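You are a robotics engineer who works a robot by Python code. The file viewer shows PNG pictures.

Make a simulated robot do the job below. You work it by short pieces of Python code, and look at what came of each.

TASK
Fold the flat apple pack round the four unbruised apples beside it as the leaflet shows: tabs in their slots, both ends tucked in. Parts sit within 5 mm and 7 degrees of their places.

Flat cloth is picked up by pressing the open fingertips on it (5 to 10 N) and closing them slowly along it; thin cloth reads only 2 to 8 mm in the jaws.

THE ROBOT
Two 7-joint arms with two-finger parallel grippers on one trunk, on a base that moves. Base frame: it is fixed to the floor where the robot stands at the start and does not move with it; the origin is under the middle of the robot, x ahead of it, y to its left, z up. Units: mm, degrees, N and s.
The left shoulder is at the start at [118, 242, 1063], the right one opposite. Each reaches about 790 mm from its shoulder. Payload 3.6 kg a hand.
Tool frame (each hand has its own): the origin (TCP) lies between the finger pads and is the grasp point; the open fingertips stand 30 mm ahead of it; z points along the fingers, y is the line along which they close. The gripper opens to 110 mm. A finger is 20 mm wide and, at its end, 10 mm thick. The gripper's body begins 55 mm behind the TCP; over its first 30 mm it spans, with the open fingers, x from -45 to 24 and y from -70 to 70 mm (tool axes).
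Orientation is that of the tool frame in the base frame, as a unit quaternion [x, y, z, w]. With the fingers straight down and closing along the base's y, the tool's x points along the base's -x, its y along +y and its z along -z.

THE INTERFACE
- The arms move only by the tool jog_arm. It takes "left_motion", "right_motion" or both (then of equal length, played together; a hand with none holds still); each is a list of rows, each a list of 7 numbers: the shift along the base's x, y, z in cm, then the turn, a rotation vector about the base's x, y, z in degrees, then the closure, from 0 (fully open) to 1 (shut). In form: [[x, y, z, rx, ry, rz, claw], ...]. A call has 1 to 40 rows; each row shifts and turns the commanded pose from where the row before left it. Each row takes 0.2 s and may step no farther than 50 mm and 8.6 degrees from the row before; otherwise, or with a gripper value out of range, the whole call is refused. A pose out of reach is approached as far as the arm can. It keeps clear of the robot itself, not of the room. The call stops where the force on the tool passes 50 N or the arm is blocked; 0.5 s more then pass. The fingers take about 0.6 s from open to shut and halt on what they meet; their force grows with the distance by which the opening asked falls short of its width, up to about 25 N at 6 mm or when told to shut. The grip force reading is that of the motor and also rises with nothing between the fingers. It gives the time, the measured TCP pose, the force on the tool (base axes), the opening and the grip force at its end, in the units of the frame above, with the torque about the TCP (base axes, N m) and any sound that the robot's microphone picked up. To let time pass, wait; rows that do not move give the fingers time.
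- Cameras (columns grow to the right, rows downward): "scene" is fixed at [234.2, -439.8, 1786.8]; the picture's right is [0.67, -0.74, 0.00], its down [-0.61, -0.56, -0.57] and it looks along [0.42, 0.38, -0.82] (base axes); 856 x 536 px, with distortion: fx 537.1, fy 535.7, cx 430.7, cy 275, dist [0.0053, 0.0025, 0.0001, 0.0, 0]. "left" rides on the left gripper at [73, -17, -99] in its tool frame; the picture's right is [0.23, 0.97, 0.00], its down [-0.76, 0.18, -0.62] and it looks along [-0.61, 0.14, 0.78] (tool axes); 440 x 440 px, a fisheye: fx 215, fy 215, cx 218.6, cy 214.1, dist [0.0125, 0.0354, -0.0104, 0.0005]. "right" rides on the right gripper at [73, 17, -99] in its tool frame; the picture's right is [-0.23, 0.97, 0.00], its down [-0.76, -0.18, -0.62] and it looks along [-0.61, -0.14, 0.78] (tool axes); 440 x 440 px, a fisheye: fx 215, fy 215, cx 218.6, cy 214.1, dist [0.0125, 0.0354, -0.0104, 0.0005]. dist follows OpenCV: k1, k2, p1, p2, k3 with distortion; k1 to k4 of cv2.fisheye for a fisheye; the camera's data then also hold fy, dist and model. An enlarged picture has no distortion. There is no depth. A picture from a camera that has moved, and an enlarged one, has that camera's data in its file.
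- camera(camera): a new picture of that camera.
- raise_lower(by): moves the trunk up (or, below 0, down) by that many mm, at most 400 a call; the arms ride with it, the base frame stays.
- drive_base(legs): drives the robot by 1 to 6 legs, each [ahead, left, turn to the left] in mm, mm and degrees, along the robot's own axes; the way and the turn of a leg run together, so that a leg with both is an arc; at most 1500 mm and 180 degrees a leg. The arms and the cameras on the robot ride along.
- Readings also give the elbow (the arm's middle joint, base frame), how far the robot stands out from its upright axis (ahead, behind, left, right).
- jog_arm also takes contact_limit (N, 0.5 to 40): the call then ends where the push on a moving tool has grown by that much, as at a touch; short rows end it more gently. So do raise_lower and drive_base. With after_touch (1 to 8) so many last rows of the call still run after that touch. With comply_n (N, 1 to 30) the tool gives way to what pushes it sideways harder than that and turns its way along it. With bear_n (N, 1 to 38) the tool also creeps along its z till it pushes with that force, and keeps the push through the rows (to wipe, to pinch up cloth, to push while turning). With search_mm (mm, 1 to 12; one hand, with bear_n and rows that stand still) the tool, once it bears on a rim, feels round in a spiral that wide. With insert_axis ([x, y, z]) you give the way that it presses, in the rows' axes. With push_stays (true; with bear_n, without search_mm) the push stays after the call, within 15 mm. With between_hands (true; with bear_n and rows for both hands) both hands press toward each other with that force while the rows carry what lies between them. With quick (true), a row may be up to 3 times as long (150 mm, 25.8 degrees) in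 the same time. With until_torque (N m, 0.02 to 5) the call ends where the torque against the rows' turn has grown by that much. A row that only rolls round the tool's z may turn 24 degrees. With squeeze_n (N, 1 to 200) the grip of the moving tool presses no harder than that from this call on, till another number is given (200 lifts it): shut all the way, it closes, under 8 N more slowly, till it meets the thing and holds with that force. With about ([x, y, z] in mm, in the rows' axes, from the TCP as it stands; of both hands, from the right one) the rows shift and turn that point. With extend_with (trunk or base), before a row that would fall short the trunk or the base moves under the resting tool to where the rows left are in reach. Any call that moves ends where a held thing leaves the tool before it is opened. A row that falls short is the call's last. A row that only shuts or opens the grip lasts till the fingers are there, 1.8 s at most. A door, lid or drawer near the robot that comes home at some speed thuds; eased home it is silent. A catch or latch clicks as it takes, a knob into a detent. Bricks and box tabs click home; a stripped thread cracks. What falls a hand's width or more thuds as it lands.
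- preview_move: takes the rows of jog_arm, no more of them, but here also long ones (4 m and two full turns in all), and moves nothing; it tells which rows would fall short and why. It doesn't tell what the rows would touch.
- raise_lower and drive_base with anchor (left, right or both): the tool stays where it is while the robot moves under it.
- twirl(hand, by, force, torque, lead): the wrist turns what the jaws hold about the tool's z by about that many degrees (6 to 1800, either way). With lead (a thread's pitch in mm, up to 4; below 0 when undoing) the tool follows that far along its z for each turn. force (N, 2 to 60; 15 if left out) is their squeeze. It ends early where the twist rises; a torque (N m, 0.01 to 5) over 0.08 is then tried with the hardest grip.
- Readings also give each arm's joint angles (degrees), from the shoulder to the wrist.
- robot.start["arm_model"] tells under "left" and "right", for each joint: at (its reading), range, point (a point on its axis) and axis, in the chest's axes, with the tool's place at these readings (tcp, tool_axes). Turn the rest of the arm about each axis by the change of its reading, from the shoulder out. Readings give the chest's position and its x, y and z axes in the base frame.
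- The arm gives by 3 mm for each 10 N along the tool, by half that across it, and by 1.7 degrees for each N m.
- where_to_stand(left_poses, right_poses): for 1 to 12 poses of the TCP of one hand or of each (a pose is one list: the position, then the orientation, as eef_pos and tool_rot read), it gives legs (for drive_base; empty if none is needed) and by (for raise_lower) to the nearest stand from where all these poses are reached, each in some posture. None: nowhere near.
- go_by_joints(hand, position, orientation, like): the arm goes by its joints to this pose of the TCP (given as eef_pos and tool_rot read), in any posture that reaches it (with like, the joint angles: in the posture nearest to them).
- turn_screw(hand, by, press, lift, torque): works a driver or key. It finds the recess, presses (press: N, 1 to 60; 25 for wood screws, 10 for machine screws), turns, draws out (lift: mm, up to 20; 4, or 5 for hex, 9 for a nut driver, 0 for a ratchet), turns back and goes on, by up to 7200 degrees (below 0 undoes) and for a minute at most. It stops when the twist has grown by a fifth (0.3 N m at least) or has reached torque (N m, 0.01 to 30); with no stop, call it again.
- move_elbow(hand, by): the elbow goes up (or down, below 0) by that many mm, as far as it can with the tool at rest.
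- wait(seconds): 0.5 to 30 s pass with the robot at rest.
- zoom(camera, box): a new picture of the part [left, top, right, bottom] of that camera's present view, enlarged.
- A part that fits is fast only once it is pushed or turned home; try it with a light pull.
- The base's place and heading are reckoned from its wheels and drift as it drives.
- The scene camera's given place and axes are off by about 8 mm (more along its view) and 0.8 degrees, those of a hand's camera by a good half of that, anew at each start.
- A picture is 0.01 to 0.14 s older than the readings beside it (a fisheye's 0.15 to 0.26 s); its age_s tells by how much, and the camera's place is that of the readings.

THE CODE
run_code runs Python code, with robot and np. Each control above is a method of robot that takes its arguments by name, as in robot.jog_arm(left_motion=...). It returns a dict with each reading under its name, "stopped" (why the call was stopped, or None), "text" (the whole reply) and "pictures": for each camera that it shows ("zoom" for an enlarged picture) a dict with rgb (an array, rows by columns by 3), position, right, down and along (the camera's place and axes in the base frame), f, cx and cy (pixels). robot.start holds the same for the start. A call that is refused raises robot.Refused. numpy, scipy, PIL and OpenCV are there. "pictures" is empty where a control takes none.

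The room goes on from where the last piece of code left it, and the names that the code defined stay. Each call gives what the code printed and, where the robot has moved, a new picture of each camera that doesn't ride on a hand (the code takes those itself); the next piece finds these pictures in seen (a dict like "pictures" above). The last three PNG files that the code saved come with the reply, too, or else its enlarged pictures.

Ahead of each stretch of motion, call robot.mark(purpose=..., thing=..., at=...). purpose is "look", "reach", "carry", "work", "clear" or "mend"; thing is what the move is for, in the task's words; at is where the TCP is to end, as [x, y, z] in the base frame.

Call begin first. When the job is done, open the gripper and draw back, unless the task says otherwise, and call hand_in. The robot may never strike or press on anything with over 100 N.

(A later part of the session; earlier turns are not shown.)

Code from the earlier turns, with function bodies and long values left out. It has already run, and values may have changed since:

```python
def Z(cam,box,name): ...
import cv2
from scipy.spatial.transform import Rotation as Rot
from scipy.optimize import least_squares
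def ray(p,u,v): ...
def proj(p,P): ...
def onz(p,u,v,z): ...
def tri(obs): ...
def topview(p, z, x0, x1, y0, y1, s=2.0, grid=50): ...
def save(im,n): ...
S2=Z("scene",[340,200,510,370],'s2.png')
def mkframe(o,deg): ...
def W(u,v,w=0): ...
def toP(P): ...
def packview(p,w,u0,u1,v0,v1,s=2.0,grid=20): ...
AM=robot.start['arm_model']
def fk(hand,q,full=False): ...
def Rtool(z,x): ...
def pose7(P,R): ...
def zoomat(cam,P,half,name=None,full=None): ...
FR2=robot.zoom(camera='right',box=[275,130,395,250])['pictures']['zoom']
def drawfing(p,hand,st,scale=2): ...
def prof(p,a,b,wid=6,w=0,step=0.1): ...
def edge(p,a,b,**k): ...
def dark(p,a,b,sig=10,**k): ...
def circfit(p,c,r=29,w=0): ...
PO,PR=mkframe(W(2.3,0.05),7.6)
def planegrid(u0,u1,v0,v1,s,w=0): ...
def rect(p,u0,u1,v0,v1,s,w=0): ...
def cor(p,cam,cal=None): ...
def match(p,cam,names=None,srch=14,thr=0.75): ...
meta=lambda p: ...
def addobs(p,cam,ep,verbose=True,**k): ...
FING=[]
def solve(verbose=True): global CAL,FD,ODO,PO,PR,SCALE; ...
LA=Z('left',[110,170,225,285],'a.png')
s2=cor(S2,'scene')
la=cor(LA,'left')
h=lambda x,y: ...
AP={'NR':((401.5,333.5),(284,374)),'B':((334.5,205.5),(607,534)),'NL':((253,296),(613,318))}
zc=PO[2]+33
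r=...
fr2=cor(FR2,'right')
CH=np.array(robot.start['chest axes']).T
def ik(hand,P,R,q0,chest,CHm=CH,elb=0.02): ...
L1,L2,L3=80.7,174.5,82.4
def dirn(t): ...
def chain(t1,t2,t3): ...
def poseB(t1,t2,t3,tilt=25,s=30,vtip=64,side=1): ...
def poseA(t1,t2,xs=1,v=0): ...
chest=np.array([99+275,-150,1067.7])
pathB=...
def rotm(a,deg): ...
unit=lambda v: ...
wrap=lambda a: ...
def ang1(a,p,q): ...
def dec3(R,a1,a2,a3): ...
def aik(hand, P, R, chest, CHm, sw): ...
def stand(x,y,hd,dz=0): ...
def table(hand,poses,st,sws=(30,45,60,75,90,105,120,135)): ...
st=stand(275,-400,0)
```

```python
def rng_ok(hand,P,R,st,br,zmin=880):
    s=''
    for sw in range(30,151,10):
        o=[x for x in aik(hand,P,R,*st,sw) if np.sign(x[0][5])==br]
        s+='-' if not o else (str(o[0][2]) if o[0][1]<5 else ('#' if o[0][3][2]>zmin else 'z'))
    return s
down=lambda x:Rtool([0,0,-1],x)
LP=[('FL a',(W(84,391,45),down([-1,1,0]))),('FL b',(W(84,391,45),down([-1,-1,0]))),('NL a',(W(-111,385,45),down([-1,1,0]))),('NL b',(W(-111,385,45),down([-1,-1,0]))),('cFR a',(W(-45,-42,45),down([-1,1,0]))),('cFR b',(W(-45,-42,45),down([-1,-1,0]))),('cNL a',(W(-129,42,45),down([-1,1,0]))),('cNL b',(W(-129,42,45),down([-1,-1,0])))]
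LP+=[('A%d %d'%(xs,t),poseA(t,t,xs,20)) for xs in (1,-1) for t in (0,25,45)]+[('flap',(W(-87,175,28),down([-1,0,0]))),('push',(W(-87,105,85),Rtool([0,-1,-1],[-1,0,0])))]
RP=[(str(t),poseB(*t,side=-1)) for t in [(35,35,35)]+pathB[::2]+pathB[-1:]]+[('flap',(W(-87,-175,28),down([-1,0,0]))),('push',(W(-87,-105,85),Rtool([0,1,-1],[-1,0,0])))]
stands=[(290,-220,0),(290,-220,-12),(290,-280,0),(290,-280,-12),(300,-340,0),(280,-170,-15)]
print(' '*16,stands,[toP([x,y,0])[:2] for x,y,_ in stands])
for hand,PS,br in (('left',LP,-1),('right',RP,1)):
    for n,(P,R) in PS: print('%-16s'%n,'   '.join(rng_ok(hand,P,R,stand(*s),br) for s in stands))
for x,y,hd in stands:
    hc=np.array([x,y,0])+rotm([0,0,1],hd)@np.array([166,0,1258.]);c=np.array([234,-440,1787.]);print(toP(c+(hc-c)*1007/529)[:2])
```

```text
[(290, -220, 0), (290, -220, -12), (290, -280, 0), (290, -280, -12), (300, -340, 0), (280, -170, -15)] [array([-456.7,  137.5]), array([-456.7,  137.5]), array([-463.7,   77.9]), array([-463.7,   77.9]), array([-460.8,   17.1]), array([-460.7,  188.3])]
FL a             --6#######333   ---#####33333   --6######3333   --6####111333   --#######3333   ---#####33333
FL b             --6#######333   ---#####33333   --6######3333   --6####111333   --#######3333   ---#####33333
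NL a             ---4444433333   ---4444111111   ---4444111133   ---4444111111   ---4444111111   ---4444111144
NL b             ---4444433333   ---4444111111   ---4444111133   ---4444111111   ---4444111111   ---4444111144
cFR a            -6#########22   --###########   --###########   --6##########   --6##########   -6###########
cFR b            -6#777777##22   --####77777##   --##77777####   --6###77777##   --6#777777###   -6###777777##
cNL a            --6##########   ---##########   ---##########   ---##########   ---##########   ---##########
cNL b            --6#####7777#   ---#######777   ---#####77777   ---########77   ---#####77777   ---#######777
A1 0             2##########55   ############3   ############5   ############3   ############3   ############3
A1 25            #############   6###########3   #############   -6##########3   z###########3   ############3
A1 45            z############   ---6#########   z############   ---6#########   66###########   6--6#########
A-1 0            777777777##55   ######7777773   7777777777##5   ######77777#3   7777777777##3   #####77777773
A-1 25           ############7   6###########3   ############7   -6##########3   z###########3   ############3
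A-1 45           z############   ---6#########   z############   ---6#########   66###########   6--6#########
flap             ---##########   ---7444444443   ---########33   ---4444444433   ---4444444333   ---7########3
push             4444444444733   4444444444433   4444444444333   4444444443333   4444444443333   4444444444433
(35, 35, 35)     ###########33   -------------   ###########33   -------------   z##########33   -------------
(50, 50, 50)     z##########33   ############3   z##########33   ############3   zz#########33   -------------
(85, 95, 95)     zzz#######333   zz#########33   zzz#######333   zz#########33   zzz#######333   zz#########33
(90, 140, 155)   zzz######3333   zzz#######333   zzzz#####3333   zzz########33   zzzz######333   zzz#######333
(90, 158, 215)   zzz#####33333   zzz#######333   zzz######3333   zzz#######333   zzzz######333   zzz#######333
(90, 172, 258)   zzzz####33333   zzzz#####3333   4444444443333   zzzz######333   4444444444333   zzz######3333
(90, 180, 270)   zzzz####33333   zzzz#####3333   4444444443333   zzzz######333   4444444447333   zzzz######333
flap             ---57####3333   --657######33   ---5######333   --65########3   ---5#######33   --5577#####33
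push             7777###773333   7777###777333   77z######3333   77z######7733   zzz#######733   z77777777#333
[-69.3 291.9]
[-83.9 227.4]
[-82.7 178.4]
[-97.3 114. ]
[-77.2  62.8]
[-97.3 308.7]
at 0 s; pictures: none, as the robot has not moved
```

```python
stands=[(265,-220,-3),(265,-240,-5),(250,-230,-3),(270,-230,0),(250,-260,-3),(235,-250,-3)]
print(' '*16,stands,[toP([x,y,0])[:2] for x,y,_ in stands])
for hand,PS,br in (('left',LP,-1),('right',RP,1)):
    for n,(P,R) in PS: print('%-16s'%n,'   '.join(rng_ok(hand,P,R,stand(*s),br) for s in stands))
for x,y,hd in stands:
    hc=np.array([x,y,0])+rotm([0,0,1],hd)@np.array([166,0,1258.]);c=np.array([234,-440,1787.]);print(toP(c+(hc-c)*1007/529)[:2])
```

```text
[(265, -220, -3), (265, -240, -5), (250, -230, -3), (270, -230, 0), (250, -260, -3), (235, -250, -3)] [array([-481.5,  140.4]), array([-483.9,  120.6]), array([-497.6,  132.2]), array([-477.7,  129.9]), array([-501.1,  102.5]), array([-514.8,  114.1])]
FL a             --6#######333   --6######3333   --########333   --########333   --#######3333   --########333
FL b             --6#######333   --6######3333   --########333   --########333   --#######3333   --########333
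NL a             ---4444433333   ---4444111133   ---4444433333   ---4444433333   ---4444111333   ---4444333333
NL b             ---7444433333   ---4444111133   ---7444433333   ---7444433333   ---4444111333   ---4444333333
cFR a            -###########2   -6###########   -###########2   -##########22   -6###########   -############
cFR b            -#7777777###2   -6#777777####   -#777777####2   -#777777###22   -6777777#####   -#77777######
cNL a            --6##########   ---##########   --6##########   --6##########   ---##########   --6##########
cNL b            --6####77777#   ---#####7777#   --6####77777#   --6####77777#   ---####77777#   --6###77777##
A1 0             22########255   ###########55   -------------   -------------   ###########55   -------------
A1 25            #############   #############   #############   #############   #############   #############
A1 45            #############   z############   #############   #############   z############   #############
A-1 0            2277#######55   7777777777#55   -------------   -------------   #7777######55   -------------
A-1 25           ###########77   ############7   7#########777   ###########77   7#########777   77#######7777
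A-1 45           #############   z############   #############   #############   z############   #############
flap             ---#########3   ---########33   ---#########3   ---#########3   ---########33   ---########33
push             zzz#######733   4444444444733   zzz########33   zzz#######733   zzz#######333   zzz#######333
(35, 35, 35)     -------------   -------------   -------------   ############3   -------------   -------------
(50, 50, 50)     ###########33   ###########33   ###########33   ###########33   ###########33   ############3
(85, 95, 95)     zz########333   zz########333   zz########333   zzz#######333   zz########333   zz#########33
(90, 140, 155)   zzz#######333   zzz#######333   zzz#######333   zzz######3333   zzz#######333   zzz#######333
(90, 158, 215)   zzz######3333   zzz######3333   zzz######3333   zzz######3333   zzz######3333   zzz#######333
(90, 172, 258)   zzzz#####3333   zzzz#####3333   zzzz#####3333   zzzz####33333   zzzz#####3333   zzzz#####3333
(90, 180, 270)   zzzz#####3333   zzzz#####3333   zzzz#####3333   zzzz####33333   zzzz#####3333   zzzz#####3333
flap             --657#####333   --657#####333   --657#####333   ---57#####333   --657#####333   --657#####333
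push             77777#7777333   777#####77333   77777#7777333   7777###777333   777#####77333   7777###777333
[-118.9  281.1]
[-125.4  232.4]
[-149.5  265.5]
[-109.3  277.4]
[-156.2  208.8]
[-182.3  231.1]
at 0 s; pictures: none, as the robot has not moved
```

```python
from scipy.spatial.transform import Slerp
from scipy.interpolate import PchipInterpolator
ST=dict(robot.start)
def cur(h): return np.array(ST[h+'_eef_pos'],float),Rot.from_quat(ST[h+'_tool_rot']).as_matrix()
CMD={h:[*cur(h),110.] for h in ('left','right')}
def upd(r):
    ST.update({k:v for k,v in r.items() if k!='pictures'});return r
def show(r=None,hands=('left','right')):
    if r is not None:
        print('t',r.get('time_s'),'stopped:',r['stopped'],[l for l in r['text'].split('\n') if not l.startswith(('left_','right_','time_s','trunk travel','robot x','stands out','chest'))])
    for h in hands: print(' ',h,'P',toP(ST[h+'_eef_pos']),'err',cur(h)[0]-CMD[h][0],'F',PR.T@np.array(ST[h+'_ft_force']),'Tq(Ncm)',100*PR.T@np.array(ST[h+'_wrist_torque']),'op',ST[h+'_opening'],'gf',ST[h+'_gripper_force'],'\n     q',np.array(ST[h+'_joint angles']),'el',np.array(ST[h+'_elbow']))
def rv(Ra,Rb): return np.degrees(Rot.from_matrix(Rb@Ra.T).as_rotvec())
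def spline(h,wps,step=35,rstep=7,n=None,ease=True):
    # smooth path through waypoints (P,R,opening); None keeps the value before
    K=[list(CMD[h])]
    for w in wps: K.append([K[-1][i] if w[i] is None else w[i] for i in range(3)])
    d=np.r_[0,np.cumsum([max(np.linalg.norm(b[0]-a[0])/step,np.linalg.norm(rv(a[1],b[1]))/rstep,1e-3) for a,b in zip(K,K[1:])])]
    if n is None: n=int(np.ceil(d[-1]))+(2 if ease else 0)
    v=np.ones(n)
    if ease and n>=4: v[0]=v[-1]=.35;v[1]=v[-2]=.75
    s=np.minimum(np.cumsum(v)/v.sum()*d[-1],d[-1]);Pp=PchipInterpolator(d,np.array([k[0] for k in K]))(s);Rr=Slerp(d,Rot.from_matrix([k[1] for k in K]))(s).as_matrix();O=np.interp(s,d,[k[2] for k in K])
    return list(zip(Pp,Rr,O))
def torows(h,poses):
    P,R,_=CMD[h];rows=[]
    for p,r,o in poses: rows.append([float(x) for x in (*((p-P)/10),*rv(R,r),np.clip(1-o/110,0,1))]);P,R=p,r
    return rows
def run(left=None,right=None,pre=False,quiet=False,**k):
    m={h:p for h,p in (('left',left),('right',right)) if p is not None};n=max(len(p) for p in m.values())
    m={h:list(p)+[p[-1]]*(n-len(p)) for h,p in m.items()};a={h+'_motion':torows(h,p) for h,p in m.items()}
    if pre: t=robot.preview_move(**a)['text'];print(n,'rows:',t);return t
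    r=upd(robot.jog_arm(**a,**k))
    for h,p in m.items(): CMD[h]=list(p[-1]) if not r['stopped'] else [*cur(h),p[-1][2]]
    if not quiet: show(r,tuple(m))
    return r
def hold(h,n,o=None): return [(CMD[h][0],CMD[h][1],CMD[h][2] if o is None else o)]*n
def dyaw(a): a=np.radians(a);return Rtool([0,0,-1],[-np.sin(a),np.cos(a),0])   # closing line at angle a from u
RA=dyaw(41)
pl=spline('left',[(W(-130,385,190),RA,90),(W(-111,385,120),RA,86)])
t=run(left=pl,pre=True)
```

```text
11 rows: every row is in reach
at 0 s; pictures: scene
```

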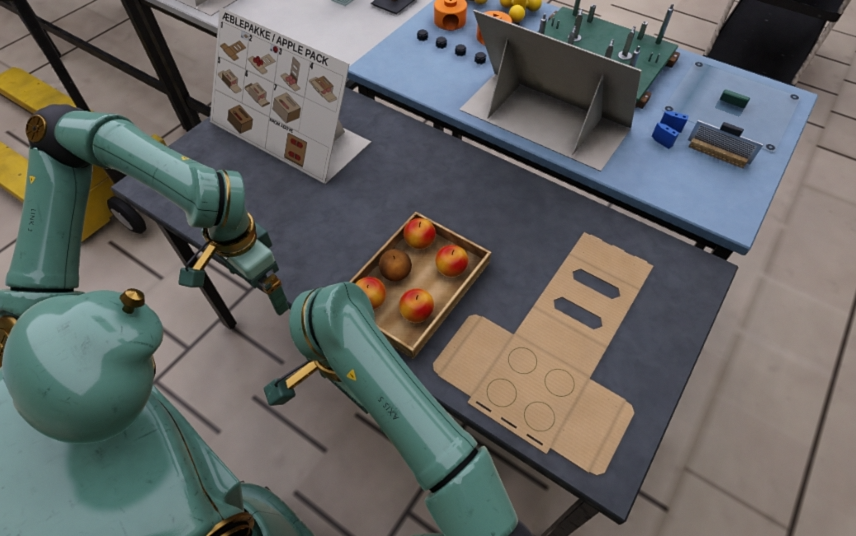

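```python
fl=lambda P:[float(x) for x in P]
robot.mark(purpose='reach',thing='unbruised apple',at=fl(W(-111,385,50)))
run(left=pl)
def cam(c,name=None,g=0.75,s=2):
    p=robot.camera(camera=c)['pictures'][c]
    if name: save(big(p,g,s),name)
    return p
def big(p,g=0.75,s=2): return np.clip((cv2.resize(p['rgb'],None,fx=s,fy=s,interpolation=cv2.INTER_CUBIC)/255.)**g*255,0,255).astype(np.uint8)
L1p=cam('left','a.png');P,R=cur('left');print(R.T@(L1p['position']-P))
```

```text
t 3.2 stopped: None ["left joints allow a turn about the tool's z of: [250.0, -150.0]"]
  left P [-112.7  384.2  119.9] err [-1.6 -1.  -0.1] F [-0.5 -0.8 -0.3] Tq(Ncm) [ 1.6 -3.2 -2. ] op 85.0 gf 0.1 
     q [ 106.5   15.   -85.7   73.5  127.7 -115.9   54.9] el [ 425.2  292.4 1068.3]
[  73.6  -17.2 -100.3]
at 3 s; pictures: scene, a.png
```

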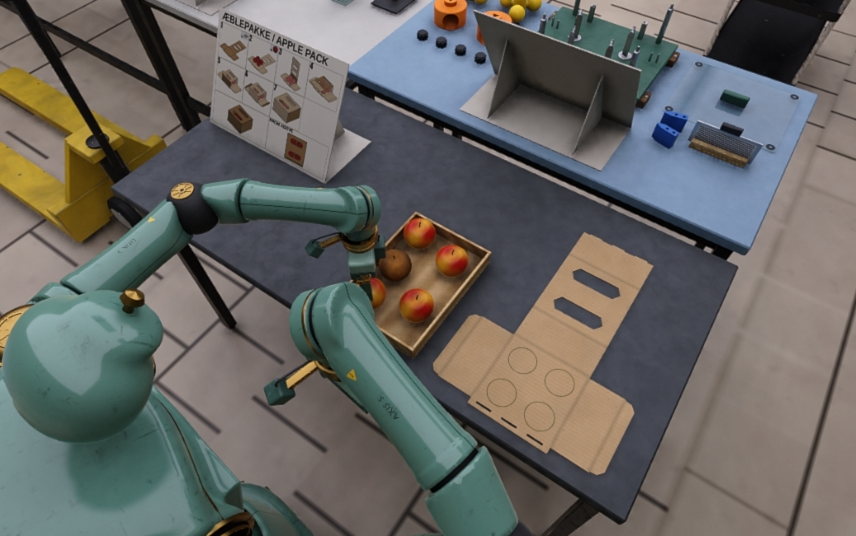

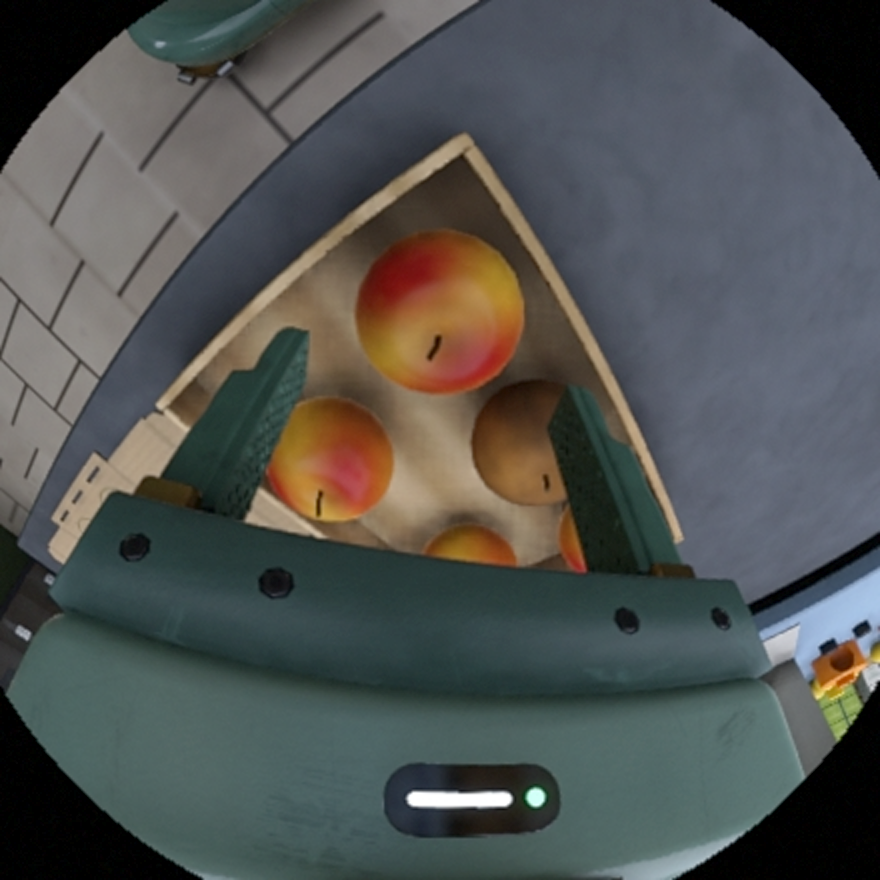

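```python
l1=cor(L1p,'left')
for k,obs in {'centre':[(l1,*h(440,311.5)),(la,*h(613,318)),(s2,253,296)],'stem':[(l1,*h(438,337)),(la,*h(604,369)),(s2,247.5,277)],'stemtop':[(l1,*h(429,359)),(la,*h(585,398)),(s2,249,267)],'NRstem':[(l1,*h(320,492)),(s2,401.5,314),(la,*h(260,428))],'rim':[(l1,*h(467,131)),(la,*h(808,178)),(fr2,*h(1432-880,341))]}.items():
    P,e=tri(obs);P2,e2=tri(obs[:2]);print(k,toP(P),e,toP(P2),e2)
def drawapple(im,q,C,s=2,a=36.7,b=31.5,col=(0,255,0)):
    th,ph=np.meshgrid(np.linspace(0,np.pi,30),np.linspace(0,2*np.pi,60));X=C+np.stack([a*np.sin(th)*np.cos(ph),a*np.sin(th)*np.sin(ph),b*np.cos(th)],-1).reshape(-1,3)
    cv2.polylines(im,[cv2.convexHull((((proj(q,X)+.5)*s-.5)*16).astype(np.int32))],True,col,1,cv2.LINE_AA,4);return im
z=robot.zoom(camera='left',box=[160,95,280,215])['pictures']['zoom']
save(drawapple(big(z),cor(z,'left'),W(-111,385,32)),'a.png')
```

```text
centre [-111.1  385.1   31.2] [1.5, 1.2, 0.6] [-113.6  386.2   35.7] [0.9, 0.9]
stem [-112.4  385.2   57.2] [0.4, 1.0, 0.7] [-114.   386.1   60.5] [0.2, 0.2]
stemtop [-112.9  381.8   72. ] [0.4, 0.5, 0.3] [-114.2  382.4   74. ] [0.0, 0.0]
NRstem [-77.8 283.4  57.7] [0.5, 0.4, 0.9] [-78.1 283.   57.5] [0.1, 0.1]
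rim [-169.2  438.9   36.9] [0.6, 0.4, 0.2] [-169.3  438.9   37. ] [0.5, 0.5]
at 3 s; pictures: a.png
```

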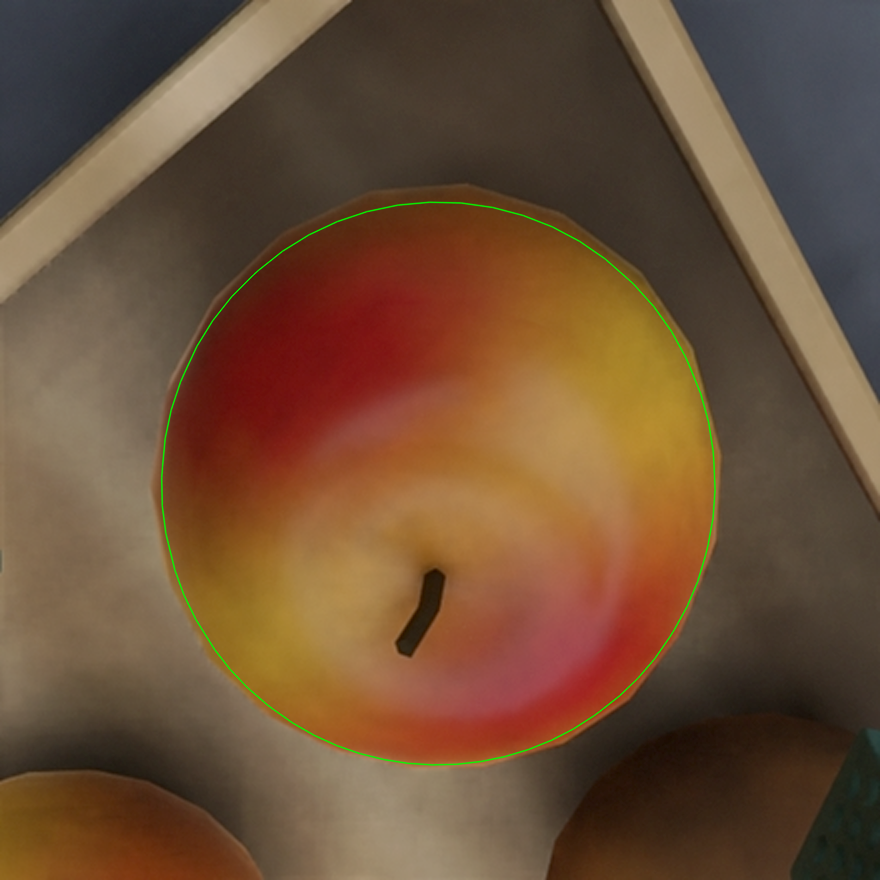

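```python
CMD['left'][0]=CMD['left'][0]+np.array([-1.5,-0.9,0.7])
run(left=spline('left',[(W(-112.3,385.4,50),RA,86)],step=25))
run(left=hold('left',2,0),squeeze_n=9)
def camtcp(h,p):
    P,R=cur(h);return p['position']-R@np.array([73.3,-16.7 if h=='left' else 16.7,-99])
p=cam('left','a.png');print(camtcp('left',p)-CMD['left'][0])
```

```text
t 4.6 stopped: None ["left joints allow a turn about the tool's z of: [240.0, -150.0]"]
  left P [-110.1  385.8   50.2] err [2.1 0.7 0.2] F [ 0.5 -0.1 -0.3] Tq(Ncm) [-2.   0.2  1. ] op 85.0 gf 0.1 
     q [  98.5   15.   -86.1   72.6  117.5 -109.2   50.4] el [ 421.5  293.4 1027.5]
t 6.4 stopped: None ["left joints allow a turn about the tool's z of: [240.0, -150.0]"]
  left P [-109.8  385.9   50.6] err [2.4 0.8 0.6] F [-0.1 -0.8 -0.3] Tq(Ncm) [0.1 1.  0. ] op 72.1 gf 7.0 
     q [  98.6   14.8  -86.1   72.2  117.9 -109.4   50.3] el [ 425.7  293.8 1024.9]
[2.2 0.1 1.9]
at 6 s; pictures: scene, a.png
```

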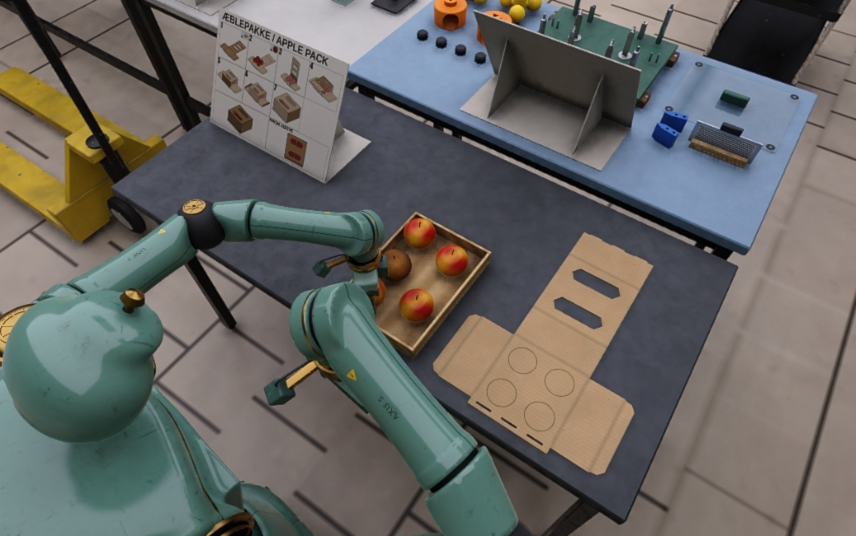

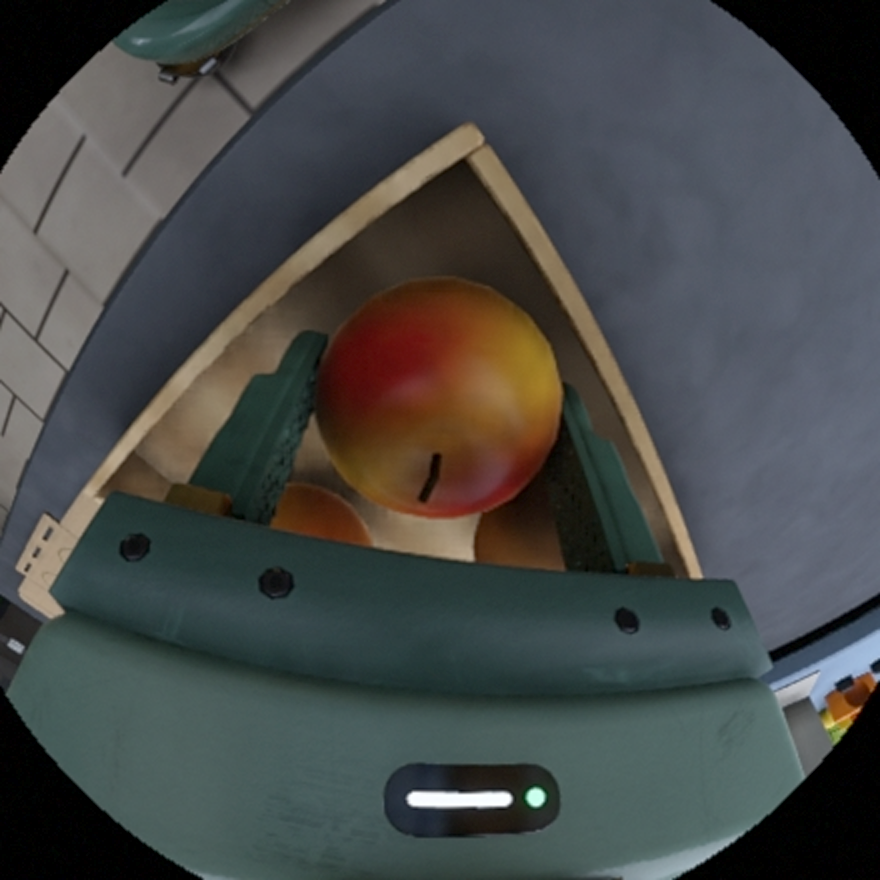

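```python
LG1=p; G1=cur('left')
CMD['left'][0]=CMD['left'][0]-np.array([-1.5,-0.9,0.7])
DRV=np.array([272,-245,0.])
PB,RB=poseB(45,45,45,side=-1)
pl=spline('left',[(W(-111,385,115),None,0),(np.array([500,10,970.]),None,0)],n=16)
pr=spline('right',[(W(30,-250,235)-DRV,RB,40)])
pl=spline('left',[(W(-111,385,115),None,0),(np.array([500,10,970.]),None,0)],n=len(pr))
t=run(left=pl,right=pr,pre=True)
if t.startswith('every'):
    robot.mark(purpose='carry',thing='unbruised apple',at=fl(W(-45,-42,48)))
    run(left=pl,right=pr);print(ST['stands out'],ST['chest position'])
    p=cam('left','a.png');print(camtcp('left',p)-CMD['left'][0]);p=cam('right','b.png');print(camtcp('right',p)-CMD['right'][0])
```

```text
18 rows: right hand would fall short: row 11, 12, 13, 14, 15, 16, 17, 18 (row 11: joint 7 at its end (1 is at the shoulder); short by 15.0 mm and 7.0 degrees; another posture of the arm reaches the last pose; with extend_with the robot looks for a place from which the rows are in reach)
at 6 s; pictures: scene
```

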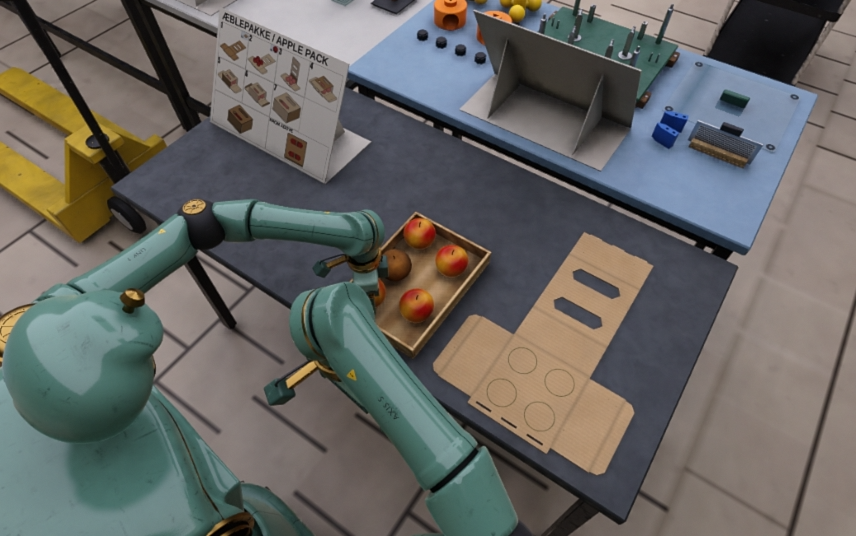

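```python
robot.mark(purpose='carry',thing='unbruised apple',at=fl(W(-45,-42,48)))
run(left=spline('left',[(W(-111,385,115),None,0),(np.array([500,10,970.]),None,0)]))
p=cam('left','a.png');print(camtcp('left',p)-CMD['left'][0])
Pw=W(30,-250,235)-DRV
sol=[x for x in aik('right',Pw,RB,*stand(1,1.5,0),70) if x[0][5]>0][0];print(sol)
robot.mark(purpose='reach',thing='apple pack (front wall)',at=fl(Pw))
r=upd(robot.go_by_joints(hand='right',position=fl(Pw),orientation=fl(Rot.from_matrix(RB).as_quat()),like=fl(sol[0])))
CMD['right']=[Pw,RB,110.];show(r,('right',));print(ST['stands out'],ST['chest position'])
p=cam('right','b.png');print(camtcp('right',p)-CMD['right'][0])
```

```text
t 8.5 stopped: None ["left joints allow a turn about the tool's z of: [280.0, -130.0]"]
  left P [-221.4  341.8  191. ] err [-0.3  0.5  0.5] F [ 0.9 -0.3 -1.5] Tq(Ncm) [ 1.  -0.1 -3. ] op 72.1 gf 7.3 
     q [ 119.4   13.5  -88.9   92.4  141.5 -115.1   75.5] el [ 418.7  286.4 1137.4]
[-1.4 -1.1  2.1]
(array([ 48. ,  62.7, -29.1,  88.3, -28.7,  78.8, 113.4]), np.float64(55.717558327012114), 4, array([ 223. , -510.9,  944.2]))
Traceback (most recent call last):
  File "code23", line 7, in <module>
    r=upd(robot.go_by_joints(hand='right',position=fl(Pw),orientation=fl(Rot.from_matrix(RB).as_quat()),like=fl(sol[0])))
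          ~~~~~~~~~~~~~~~~~~^^^^^^^^^^^^^^^^^^^^^^^^^^^^^^^^^^^^^^^^^^^^^^^^^^^^^^^^^^^^^^^^^^^^^^^^^^^^^^^^^^^^^^^^^^^^
Refused: it found no way there; nothing moved
at 8 s; pictures: scene, a.png
```

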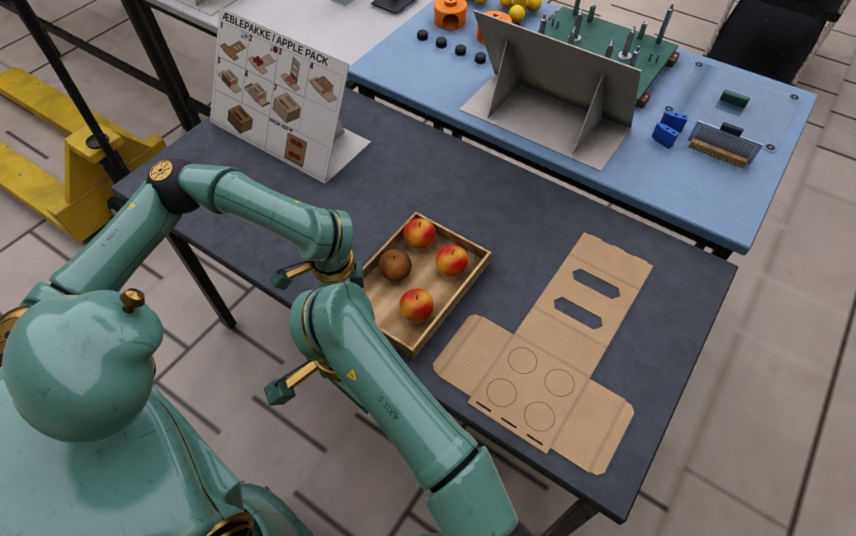

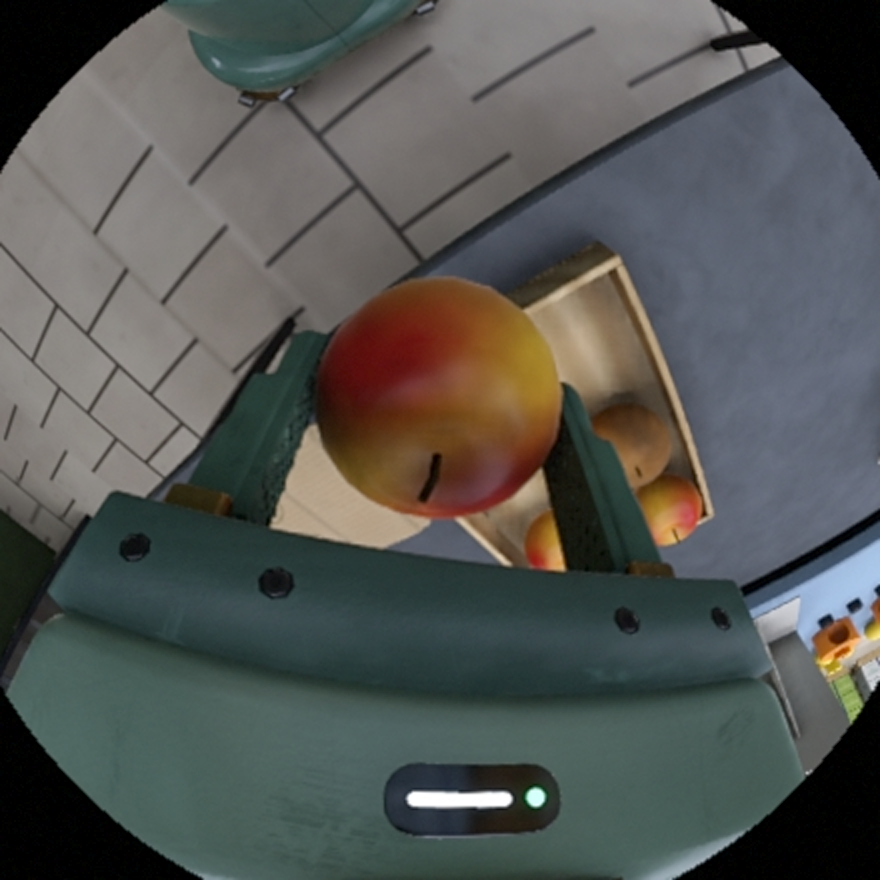

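```python
def chestnow(): return np.array(ST['chest position']),np.array(ST['chest axes']).T
def viajoints(h,P,R,o,q1,n=6):
    q0=np.array(ST[h+'_joint angles']);c,C=chestnow();w=[]
    for t in np.linspace(0,1,n+1)[1:-1]:
        p,T=fk(h,q0+t*(q1-q0));w.append((CMD[h][0]+t*(P-CMD[h][0]),Rot.from_matrix(C@T).as_matrix(),CMD[h][2]+t*(o-CMD[h][2])))
    return w+[(P,R,o)]
pr=spline('right',viajoints('right',Pw,RB,60,sol[0]),rstep=8.2)
t=run(right=pr,pre=True)
```

```text
40 rows: every row is in reach
at 8 s; pictures: scene
```

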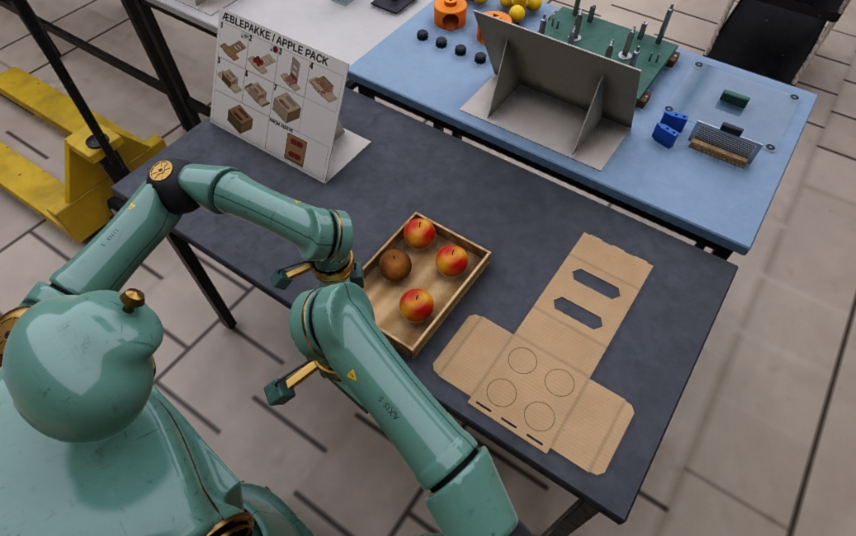

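```python
robot.mark(purpose='reach',thing='apple pack (front wall)',at=fl(Pw))
run(right=pr);print(ST['stands out'],ST['chest position'])
p=cam('right','b.png');print(camtcp('right',p)-CMD['right'][0],rv(CMD['right'][1],cur('right')[1]))
```

```text
t 16.9 stopped: None ["right joints allow a turn about the tool's z of: [90.0, -300.0]"]
  right P [-212.2   24.9  234.6] err [-0.8 -0.4 -0.4] F [-0.1 -0.4 -0.4] Tq(Ncm) [-1.6 -4.8  1. ] op 60.1 gf 0.0 
     q [ 97.2  72.5 -98.1  88.5   0.3  82.7  88.6] el [ 235.  -530.9 1041.1]
[592.0, 270.0, 342.0, 591.0] [99.3, -0.2, 1067.2]
[-0.4 -0.6  0. ] [ 0.2  0.2 -0.1]
at 17 s; pictures: scene, b.png
```

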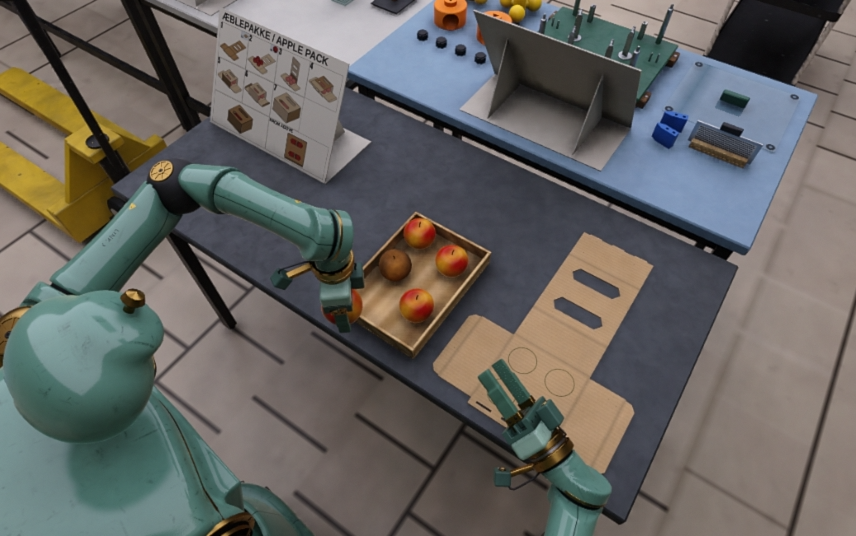

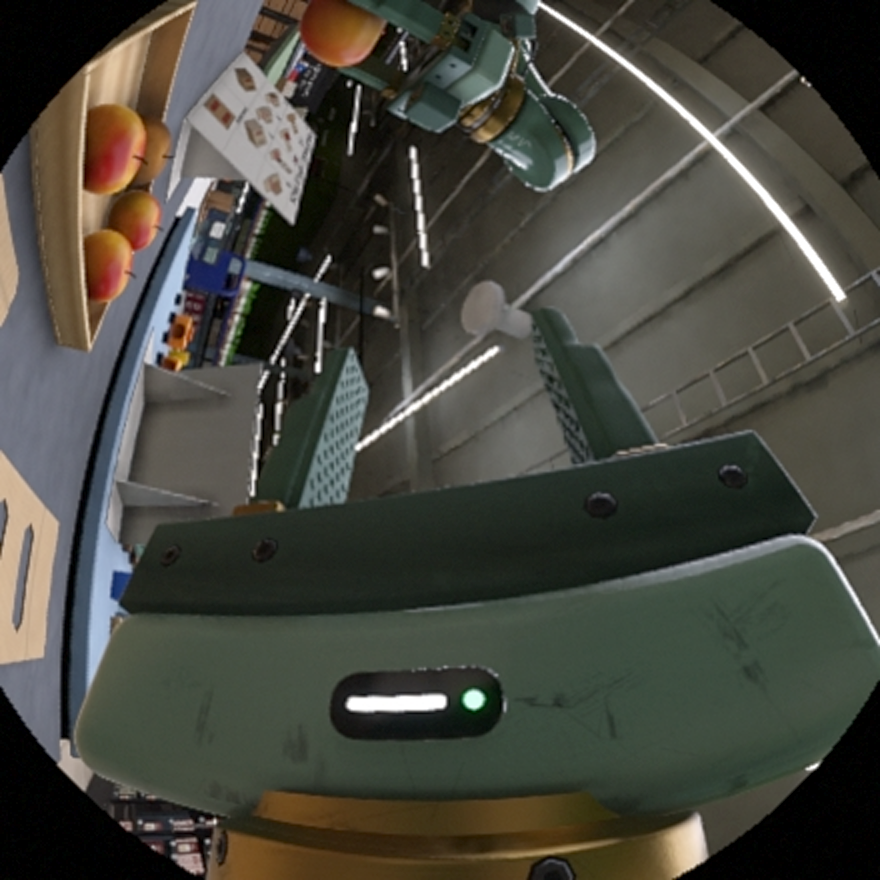

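```python
pre={h:(cur(h),zoomat('scene',cur(h)[0],55),ST[h+'_opening']) for h in ('left','right')};RP0=p
S2b=robot.zoom(camera='scene',box=[340,200,510,370])['pictures']['zoom']
robot.mark(purpose='carry',thing='unbruised apple',at=fl(cur('left')[0]+DRV))
old={h:cur(h) for h in ('left','right')};b0=np.array(ST['robot x, y, heading'])
r=upd(robot.drive_base(legs=[[271,-246,0]]));b1=np.array(ST['robot x, y, heading']);print(b0,b1,ST['chest position'],ST['stands out'])
for hh in ('left','right'): CMD[hh][0],CMD[hh][1]=cur(hh)
show(r)
post={h:(cur(h),zoomat('scene',cur(h)[0],55),ST[h+'_opening']) for h in ('left','right')}
def fing2(q,P,R,o,s=1,im=None):
    im=big(q,0.7,s) if im is None else im
    for sg in (1,-1):
        c=lambda x,y,z: tuple(int(round(t*16)) for t in (proj(q,P+R@np.array([x,sg*(o/2+y),z]))+.5)*s-.5)
        for a,b in [((10,0,30),(-10,0,30)),((10,0,30),(10,0,-30)),((-10,0,30),(-10,0,-30))]: cv2.line(im,c(*a),c(*b),(255,0,0),1,cv2.LINE_AA,4)
    return im
save(np.vstack([np.hstack([fing2(cor(d[h][1],'scene'),*d[h][0],d[h][2]) for h in ('left','right')]) for d in (pre,post)]),'c.png')
L2p=cam('left','a.png');R2p=cam('right','b.png')
```

```text
[ 1.   1.5 -0.1] [ 273.2 -247.3    0.3] [372.2, -246.8, 1067.7] [592.0, 324.0, 342.0, 590.0]
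t 21.5 stopped: None []
  left P [ 22.1  63.9 192.7] err [0. 0. 0.] F [-0.7  0.3 -1.2] Tq(Ncm) [-4.3 -2.5 -1. ] op 72.1 gf 7.4 
     q [ 119.5   13.5  -88.9   92.3  141.6 -115.1   75.4] el [ 694.6   38.9 1136.9]
  right P [  31.6 -251.8  234.6] err [0. 0. 0.] F [-0.1 -1.   0.2] Tq(Ncm) [-3.3 -2.6 -4. ] op 60.1 gf 0.1 
     q [ 97.1  72.5 -98.1  88.5   0.3  82.7  88.5] el [ 511.9 -775.6 1040.1]
at 22 s; pictures: scene, c.png, a.png, b.png
```

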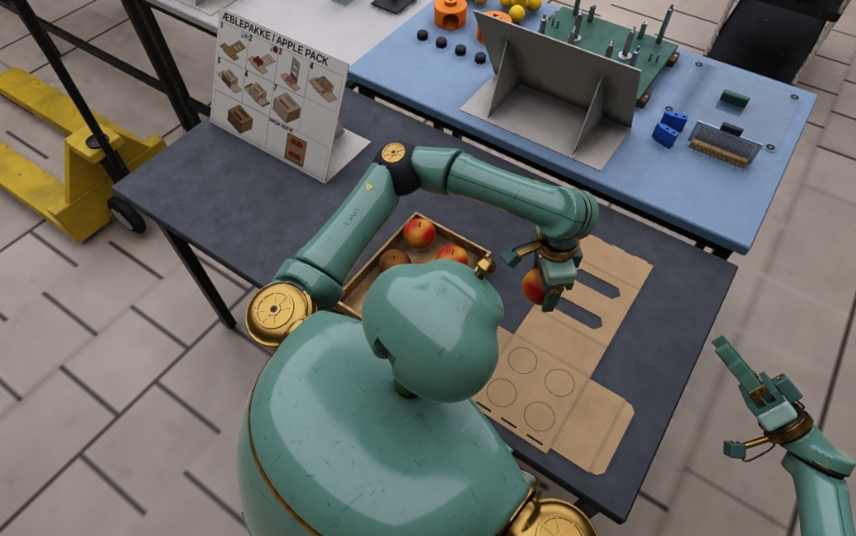

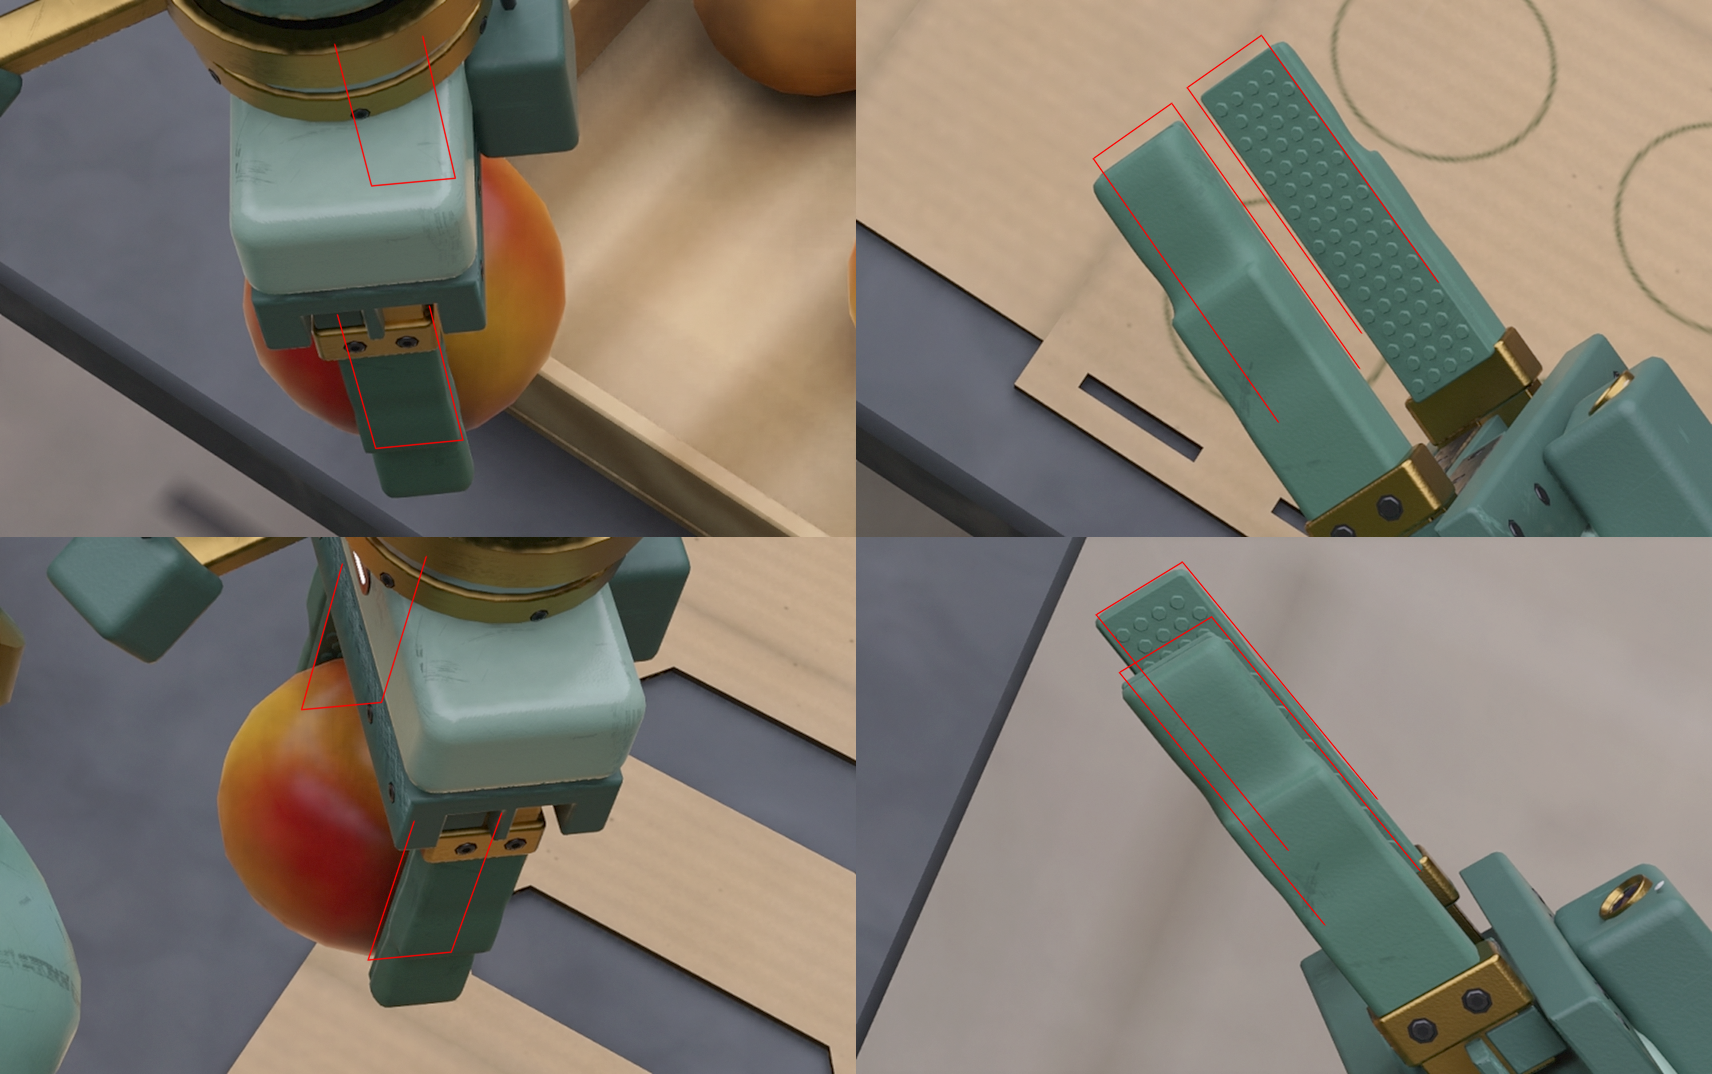

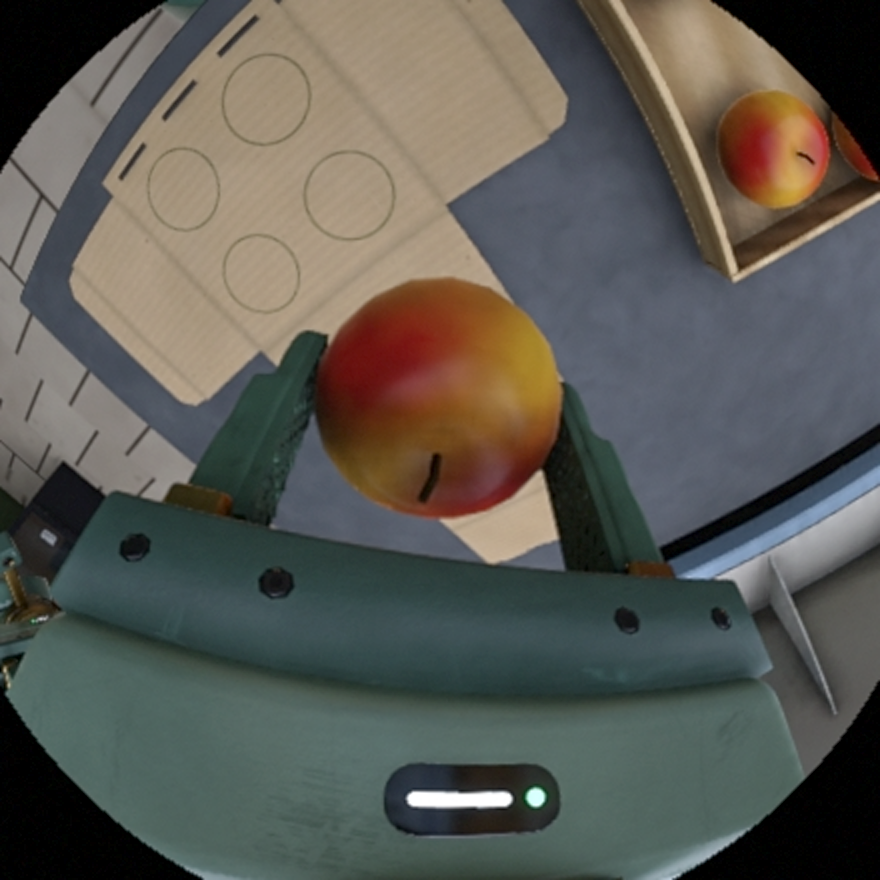

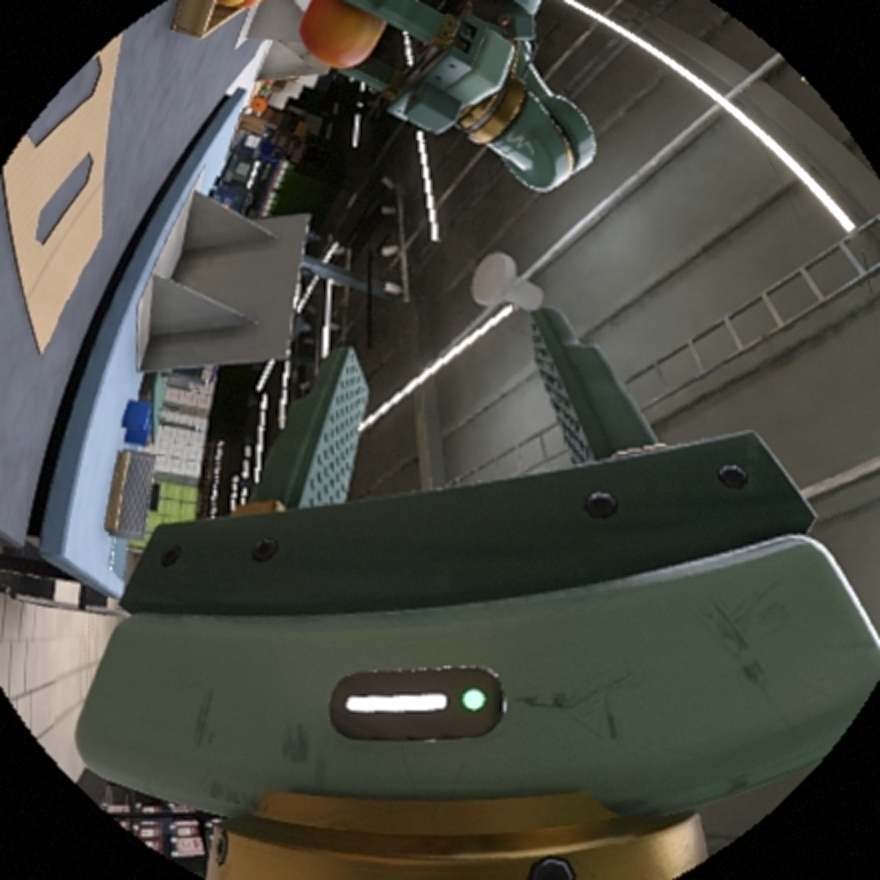

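```python
h=lambda x,y:((x+.5)/2-.5,(y+.5)/2-.5)
for box in ([30,10,220,200],[150,0,300,150]): addobs(robot.zoom(camera='left',box=box)['pictures']['zoom'],'left',1)
addobs(robot.zoom(camera='right',box=[0,20,120,185])['pictures']['zoom'],'right',1)
(P,R),pz,o=pre['right']
for px in ((1200-856,97),(1277-856,43)):
    c=min(((np.linalg.norm(proj(cor(pz,'scene'),P+R@np.array([sx*10,s*o/2,30]))+[13,9]-px),s,sx) for s in (1,-1) for sx in (1,-1)));print(c)
    FING.append(('scene',meta(pz),P,R,o/2,c[1],c[2],np.array(px,float)))
PO0,PR0=PO.copy(),PR.copy()
np.set_printoptions(precision=2);solve()
HA=Z('left',[140,120,300,280],'a.png');P,R=cur('left');Pc=camtcp('left',HA);print(Pc-P)
save(drawapple(big(HA),cor(HA,'left'),Pc+R@np.array([0,0,17]),b=33),'a.png')
```

```text
left {'cFL': (-0.23, 0.47, 0.99), 'cFR': (-0.52, 0.12, 0.97), 'cNL': (-0.29, 0.89, 0.99), 'cNR': (-0.58, 0.55, 0.98), 'sL': (-0.24, 1.22, 0.98), 'sM': (-0.44, 1.0, 0.98), 'sR': (-0.64, 0.79, 0.97), 'lipNR': (-0.94, -0.04, 0.94), 'lipFR': (-0.68, -0.81, 0.89), 'inR': (-0.44, -0.41, 0.86)}
left {'cFL': (-0.06, 0.54, 0.99), 'lipFL': (0.39, 0.9, 0.99), 'inL': (0.29, 0.65, 0.99)}
right {'w1L': (3.03, 13.37, 0.88), 'w1R': (3.29, 9.68, 0.92), 'w2L': (5.48, 13.2, 0.85), 'w2R': (5.74, 9.83, 0.93), 'endR': (8.96, 8.63, 0.86)}
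(np.float64(0.8905704076294277), -1, 1)
(np.float64(3.123062110014161), -1, -1)
{'scene': array([-3.5 ,  5.35,  1.31, -0.12,  0.48,  0.54]), 'left': array([ 2.17, -4.66,  6.01,  0.74, -0.46, -0.18]), 'right': array([-3.48,  4.98, -0.22,  0.09,  0.57, -0.47])} 
pack [ 758.27 -301.67  783.21    6.75] [0.33 0.31 0.62 0.09] scale 1.0004 0.002 fd [-0.08  1.23 -0.94] odo [-0.88  0.82  0.17]
{('right', 1): 0.53, ('scene', 0): 0.13, ('left', 1): 0.22, ('right', 'f'): 0.44, ('left', 0): 0.23, ('right', 0): 0.27, ('left', 'f'): 0.66, ('scene', 'f'): 0.58}
[-0.8  -1.27 -0.65]
at 22 s; pictures: a.png
```

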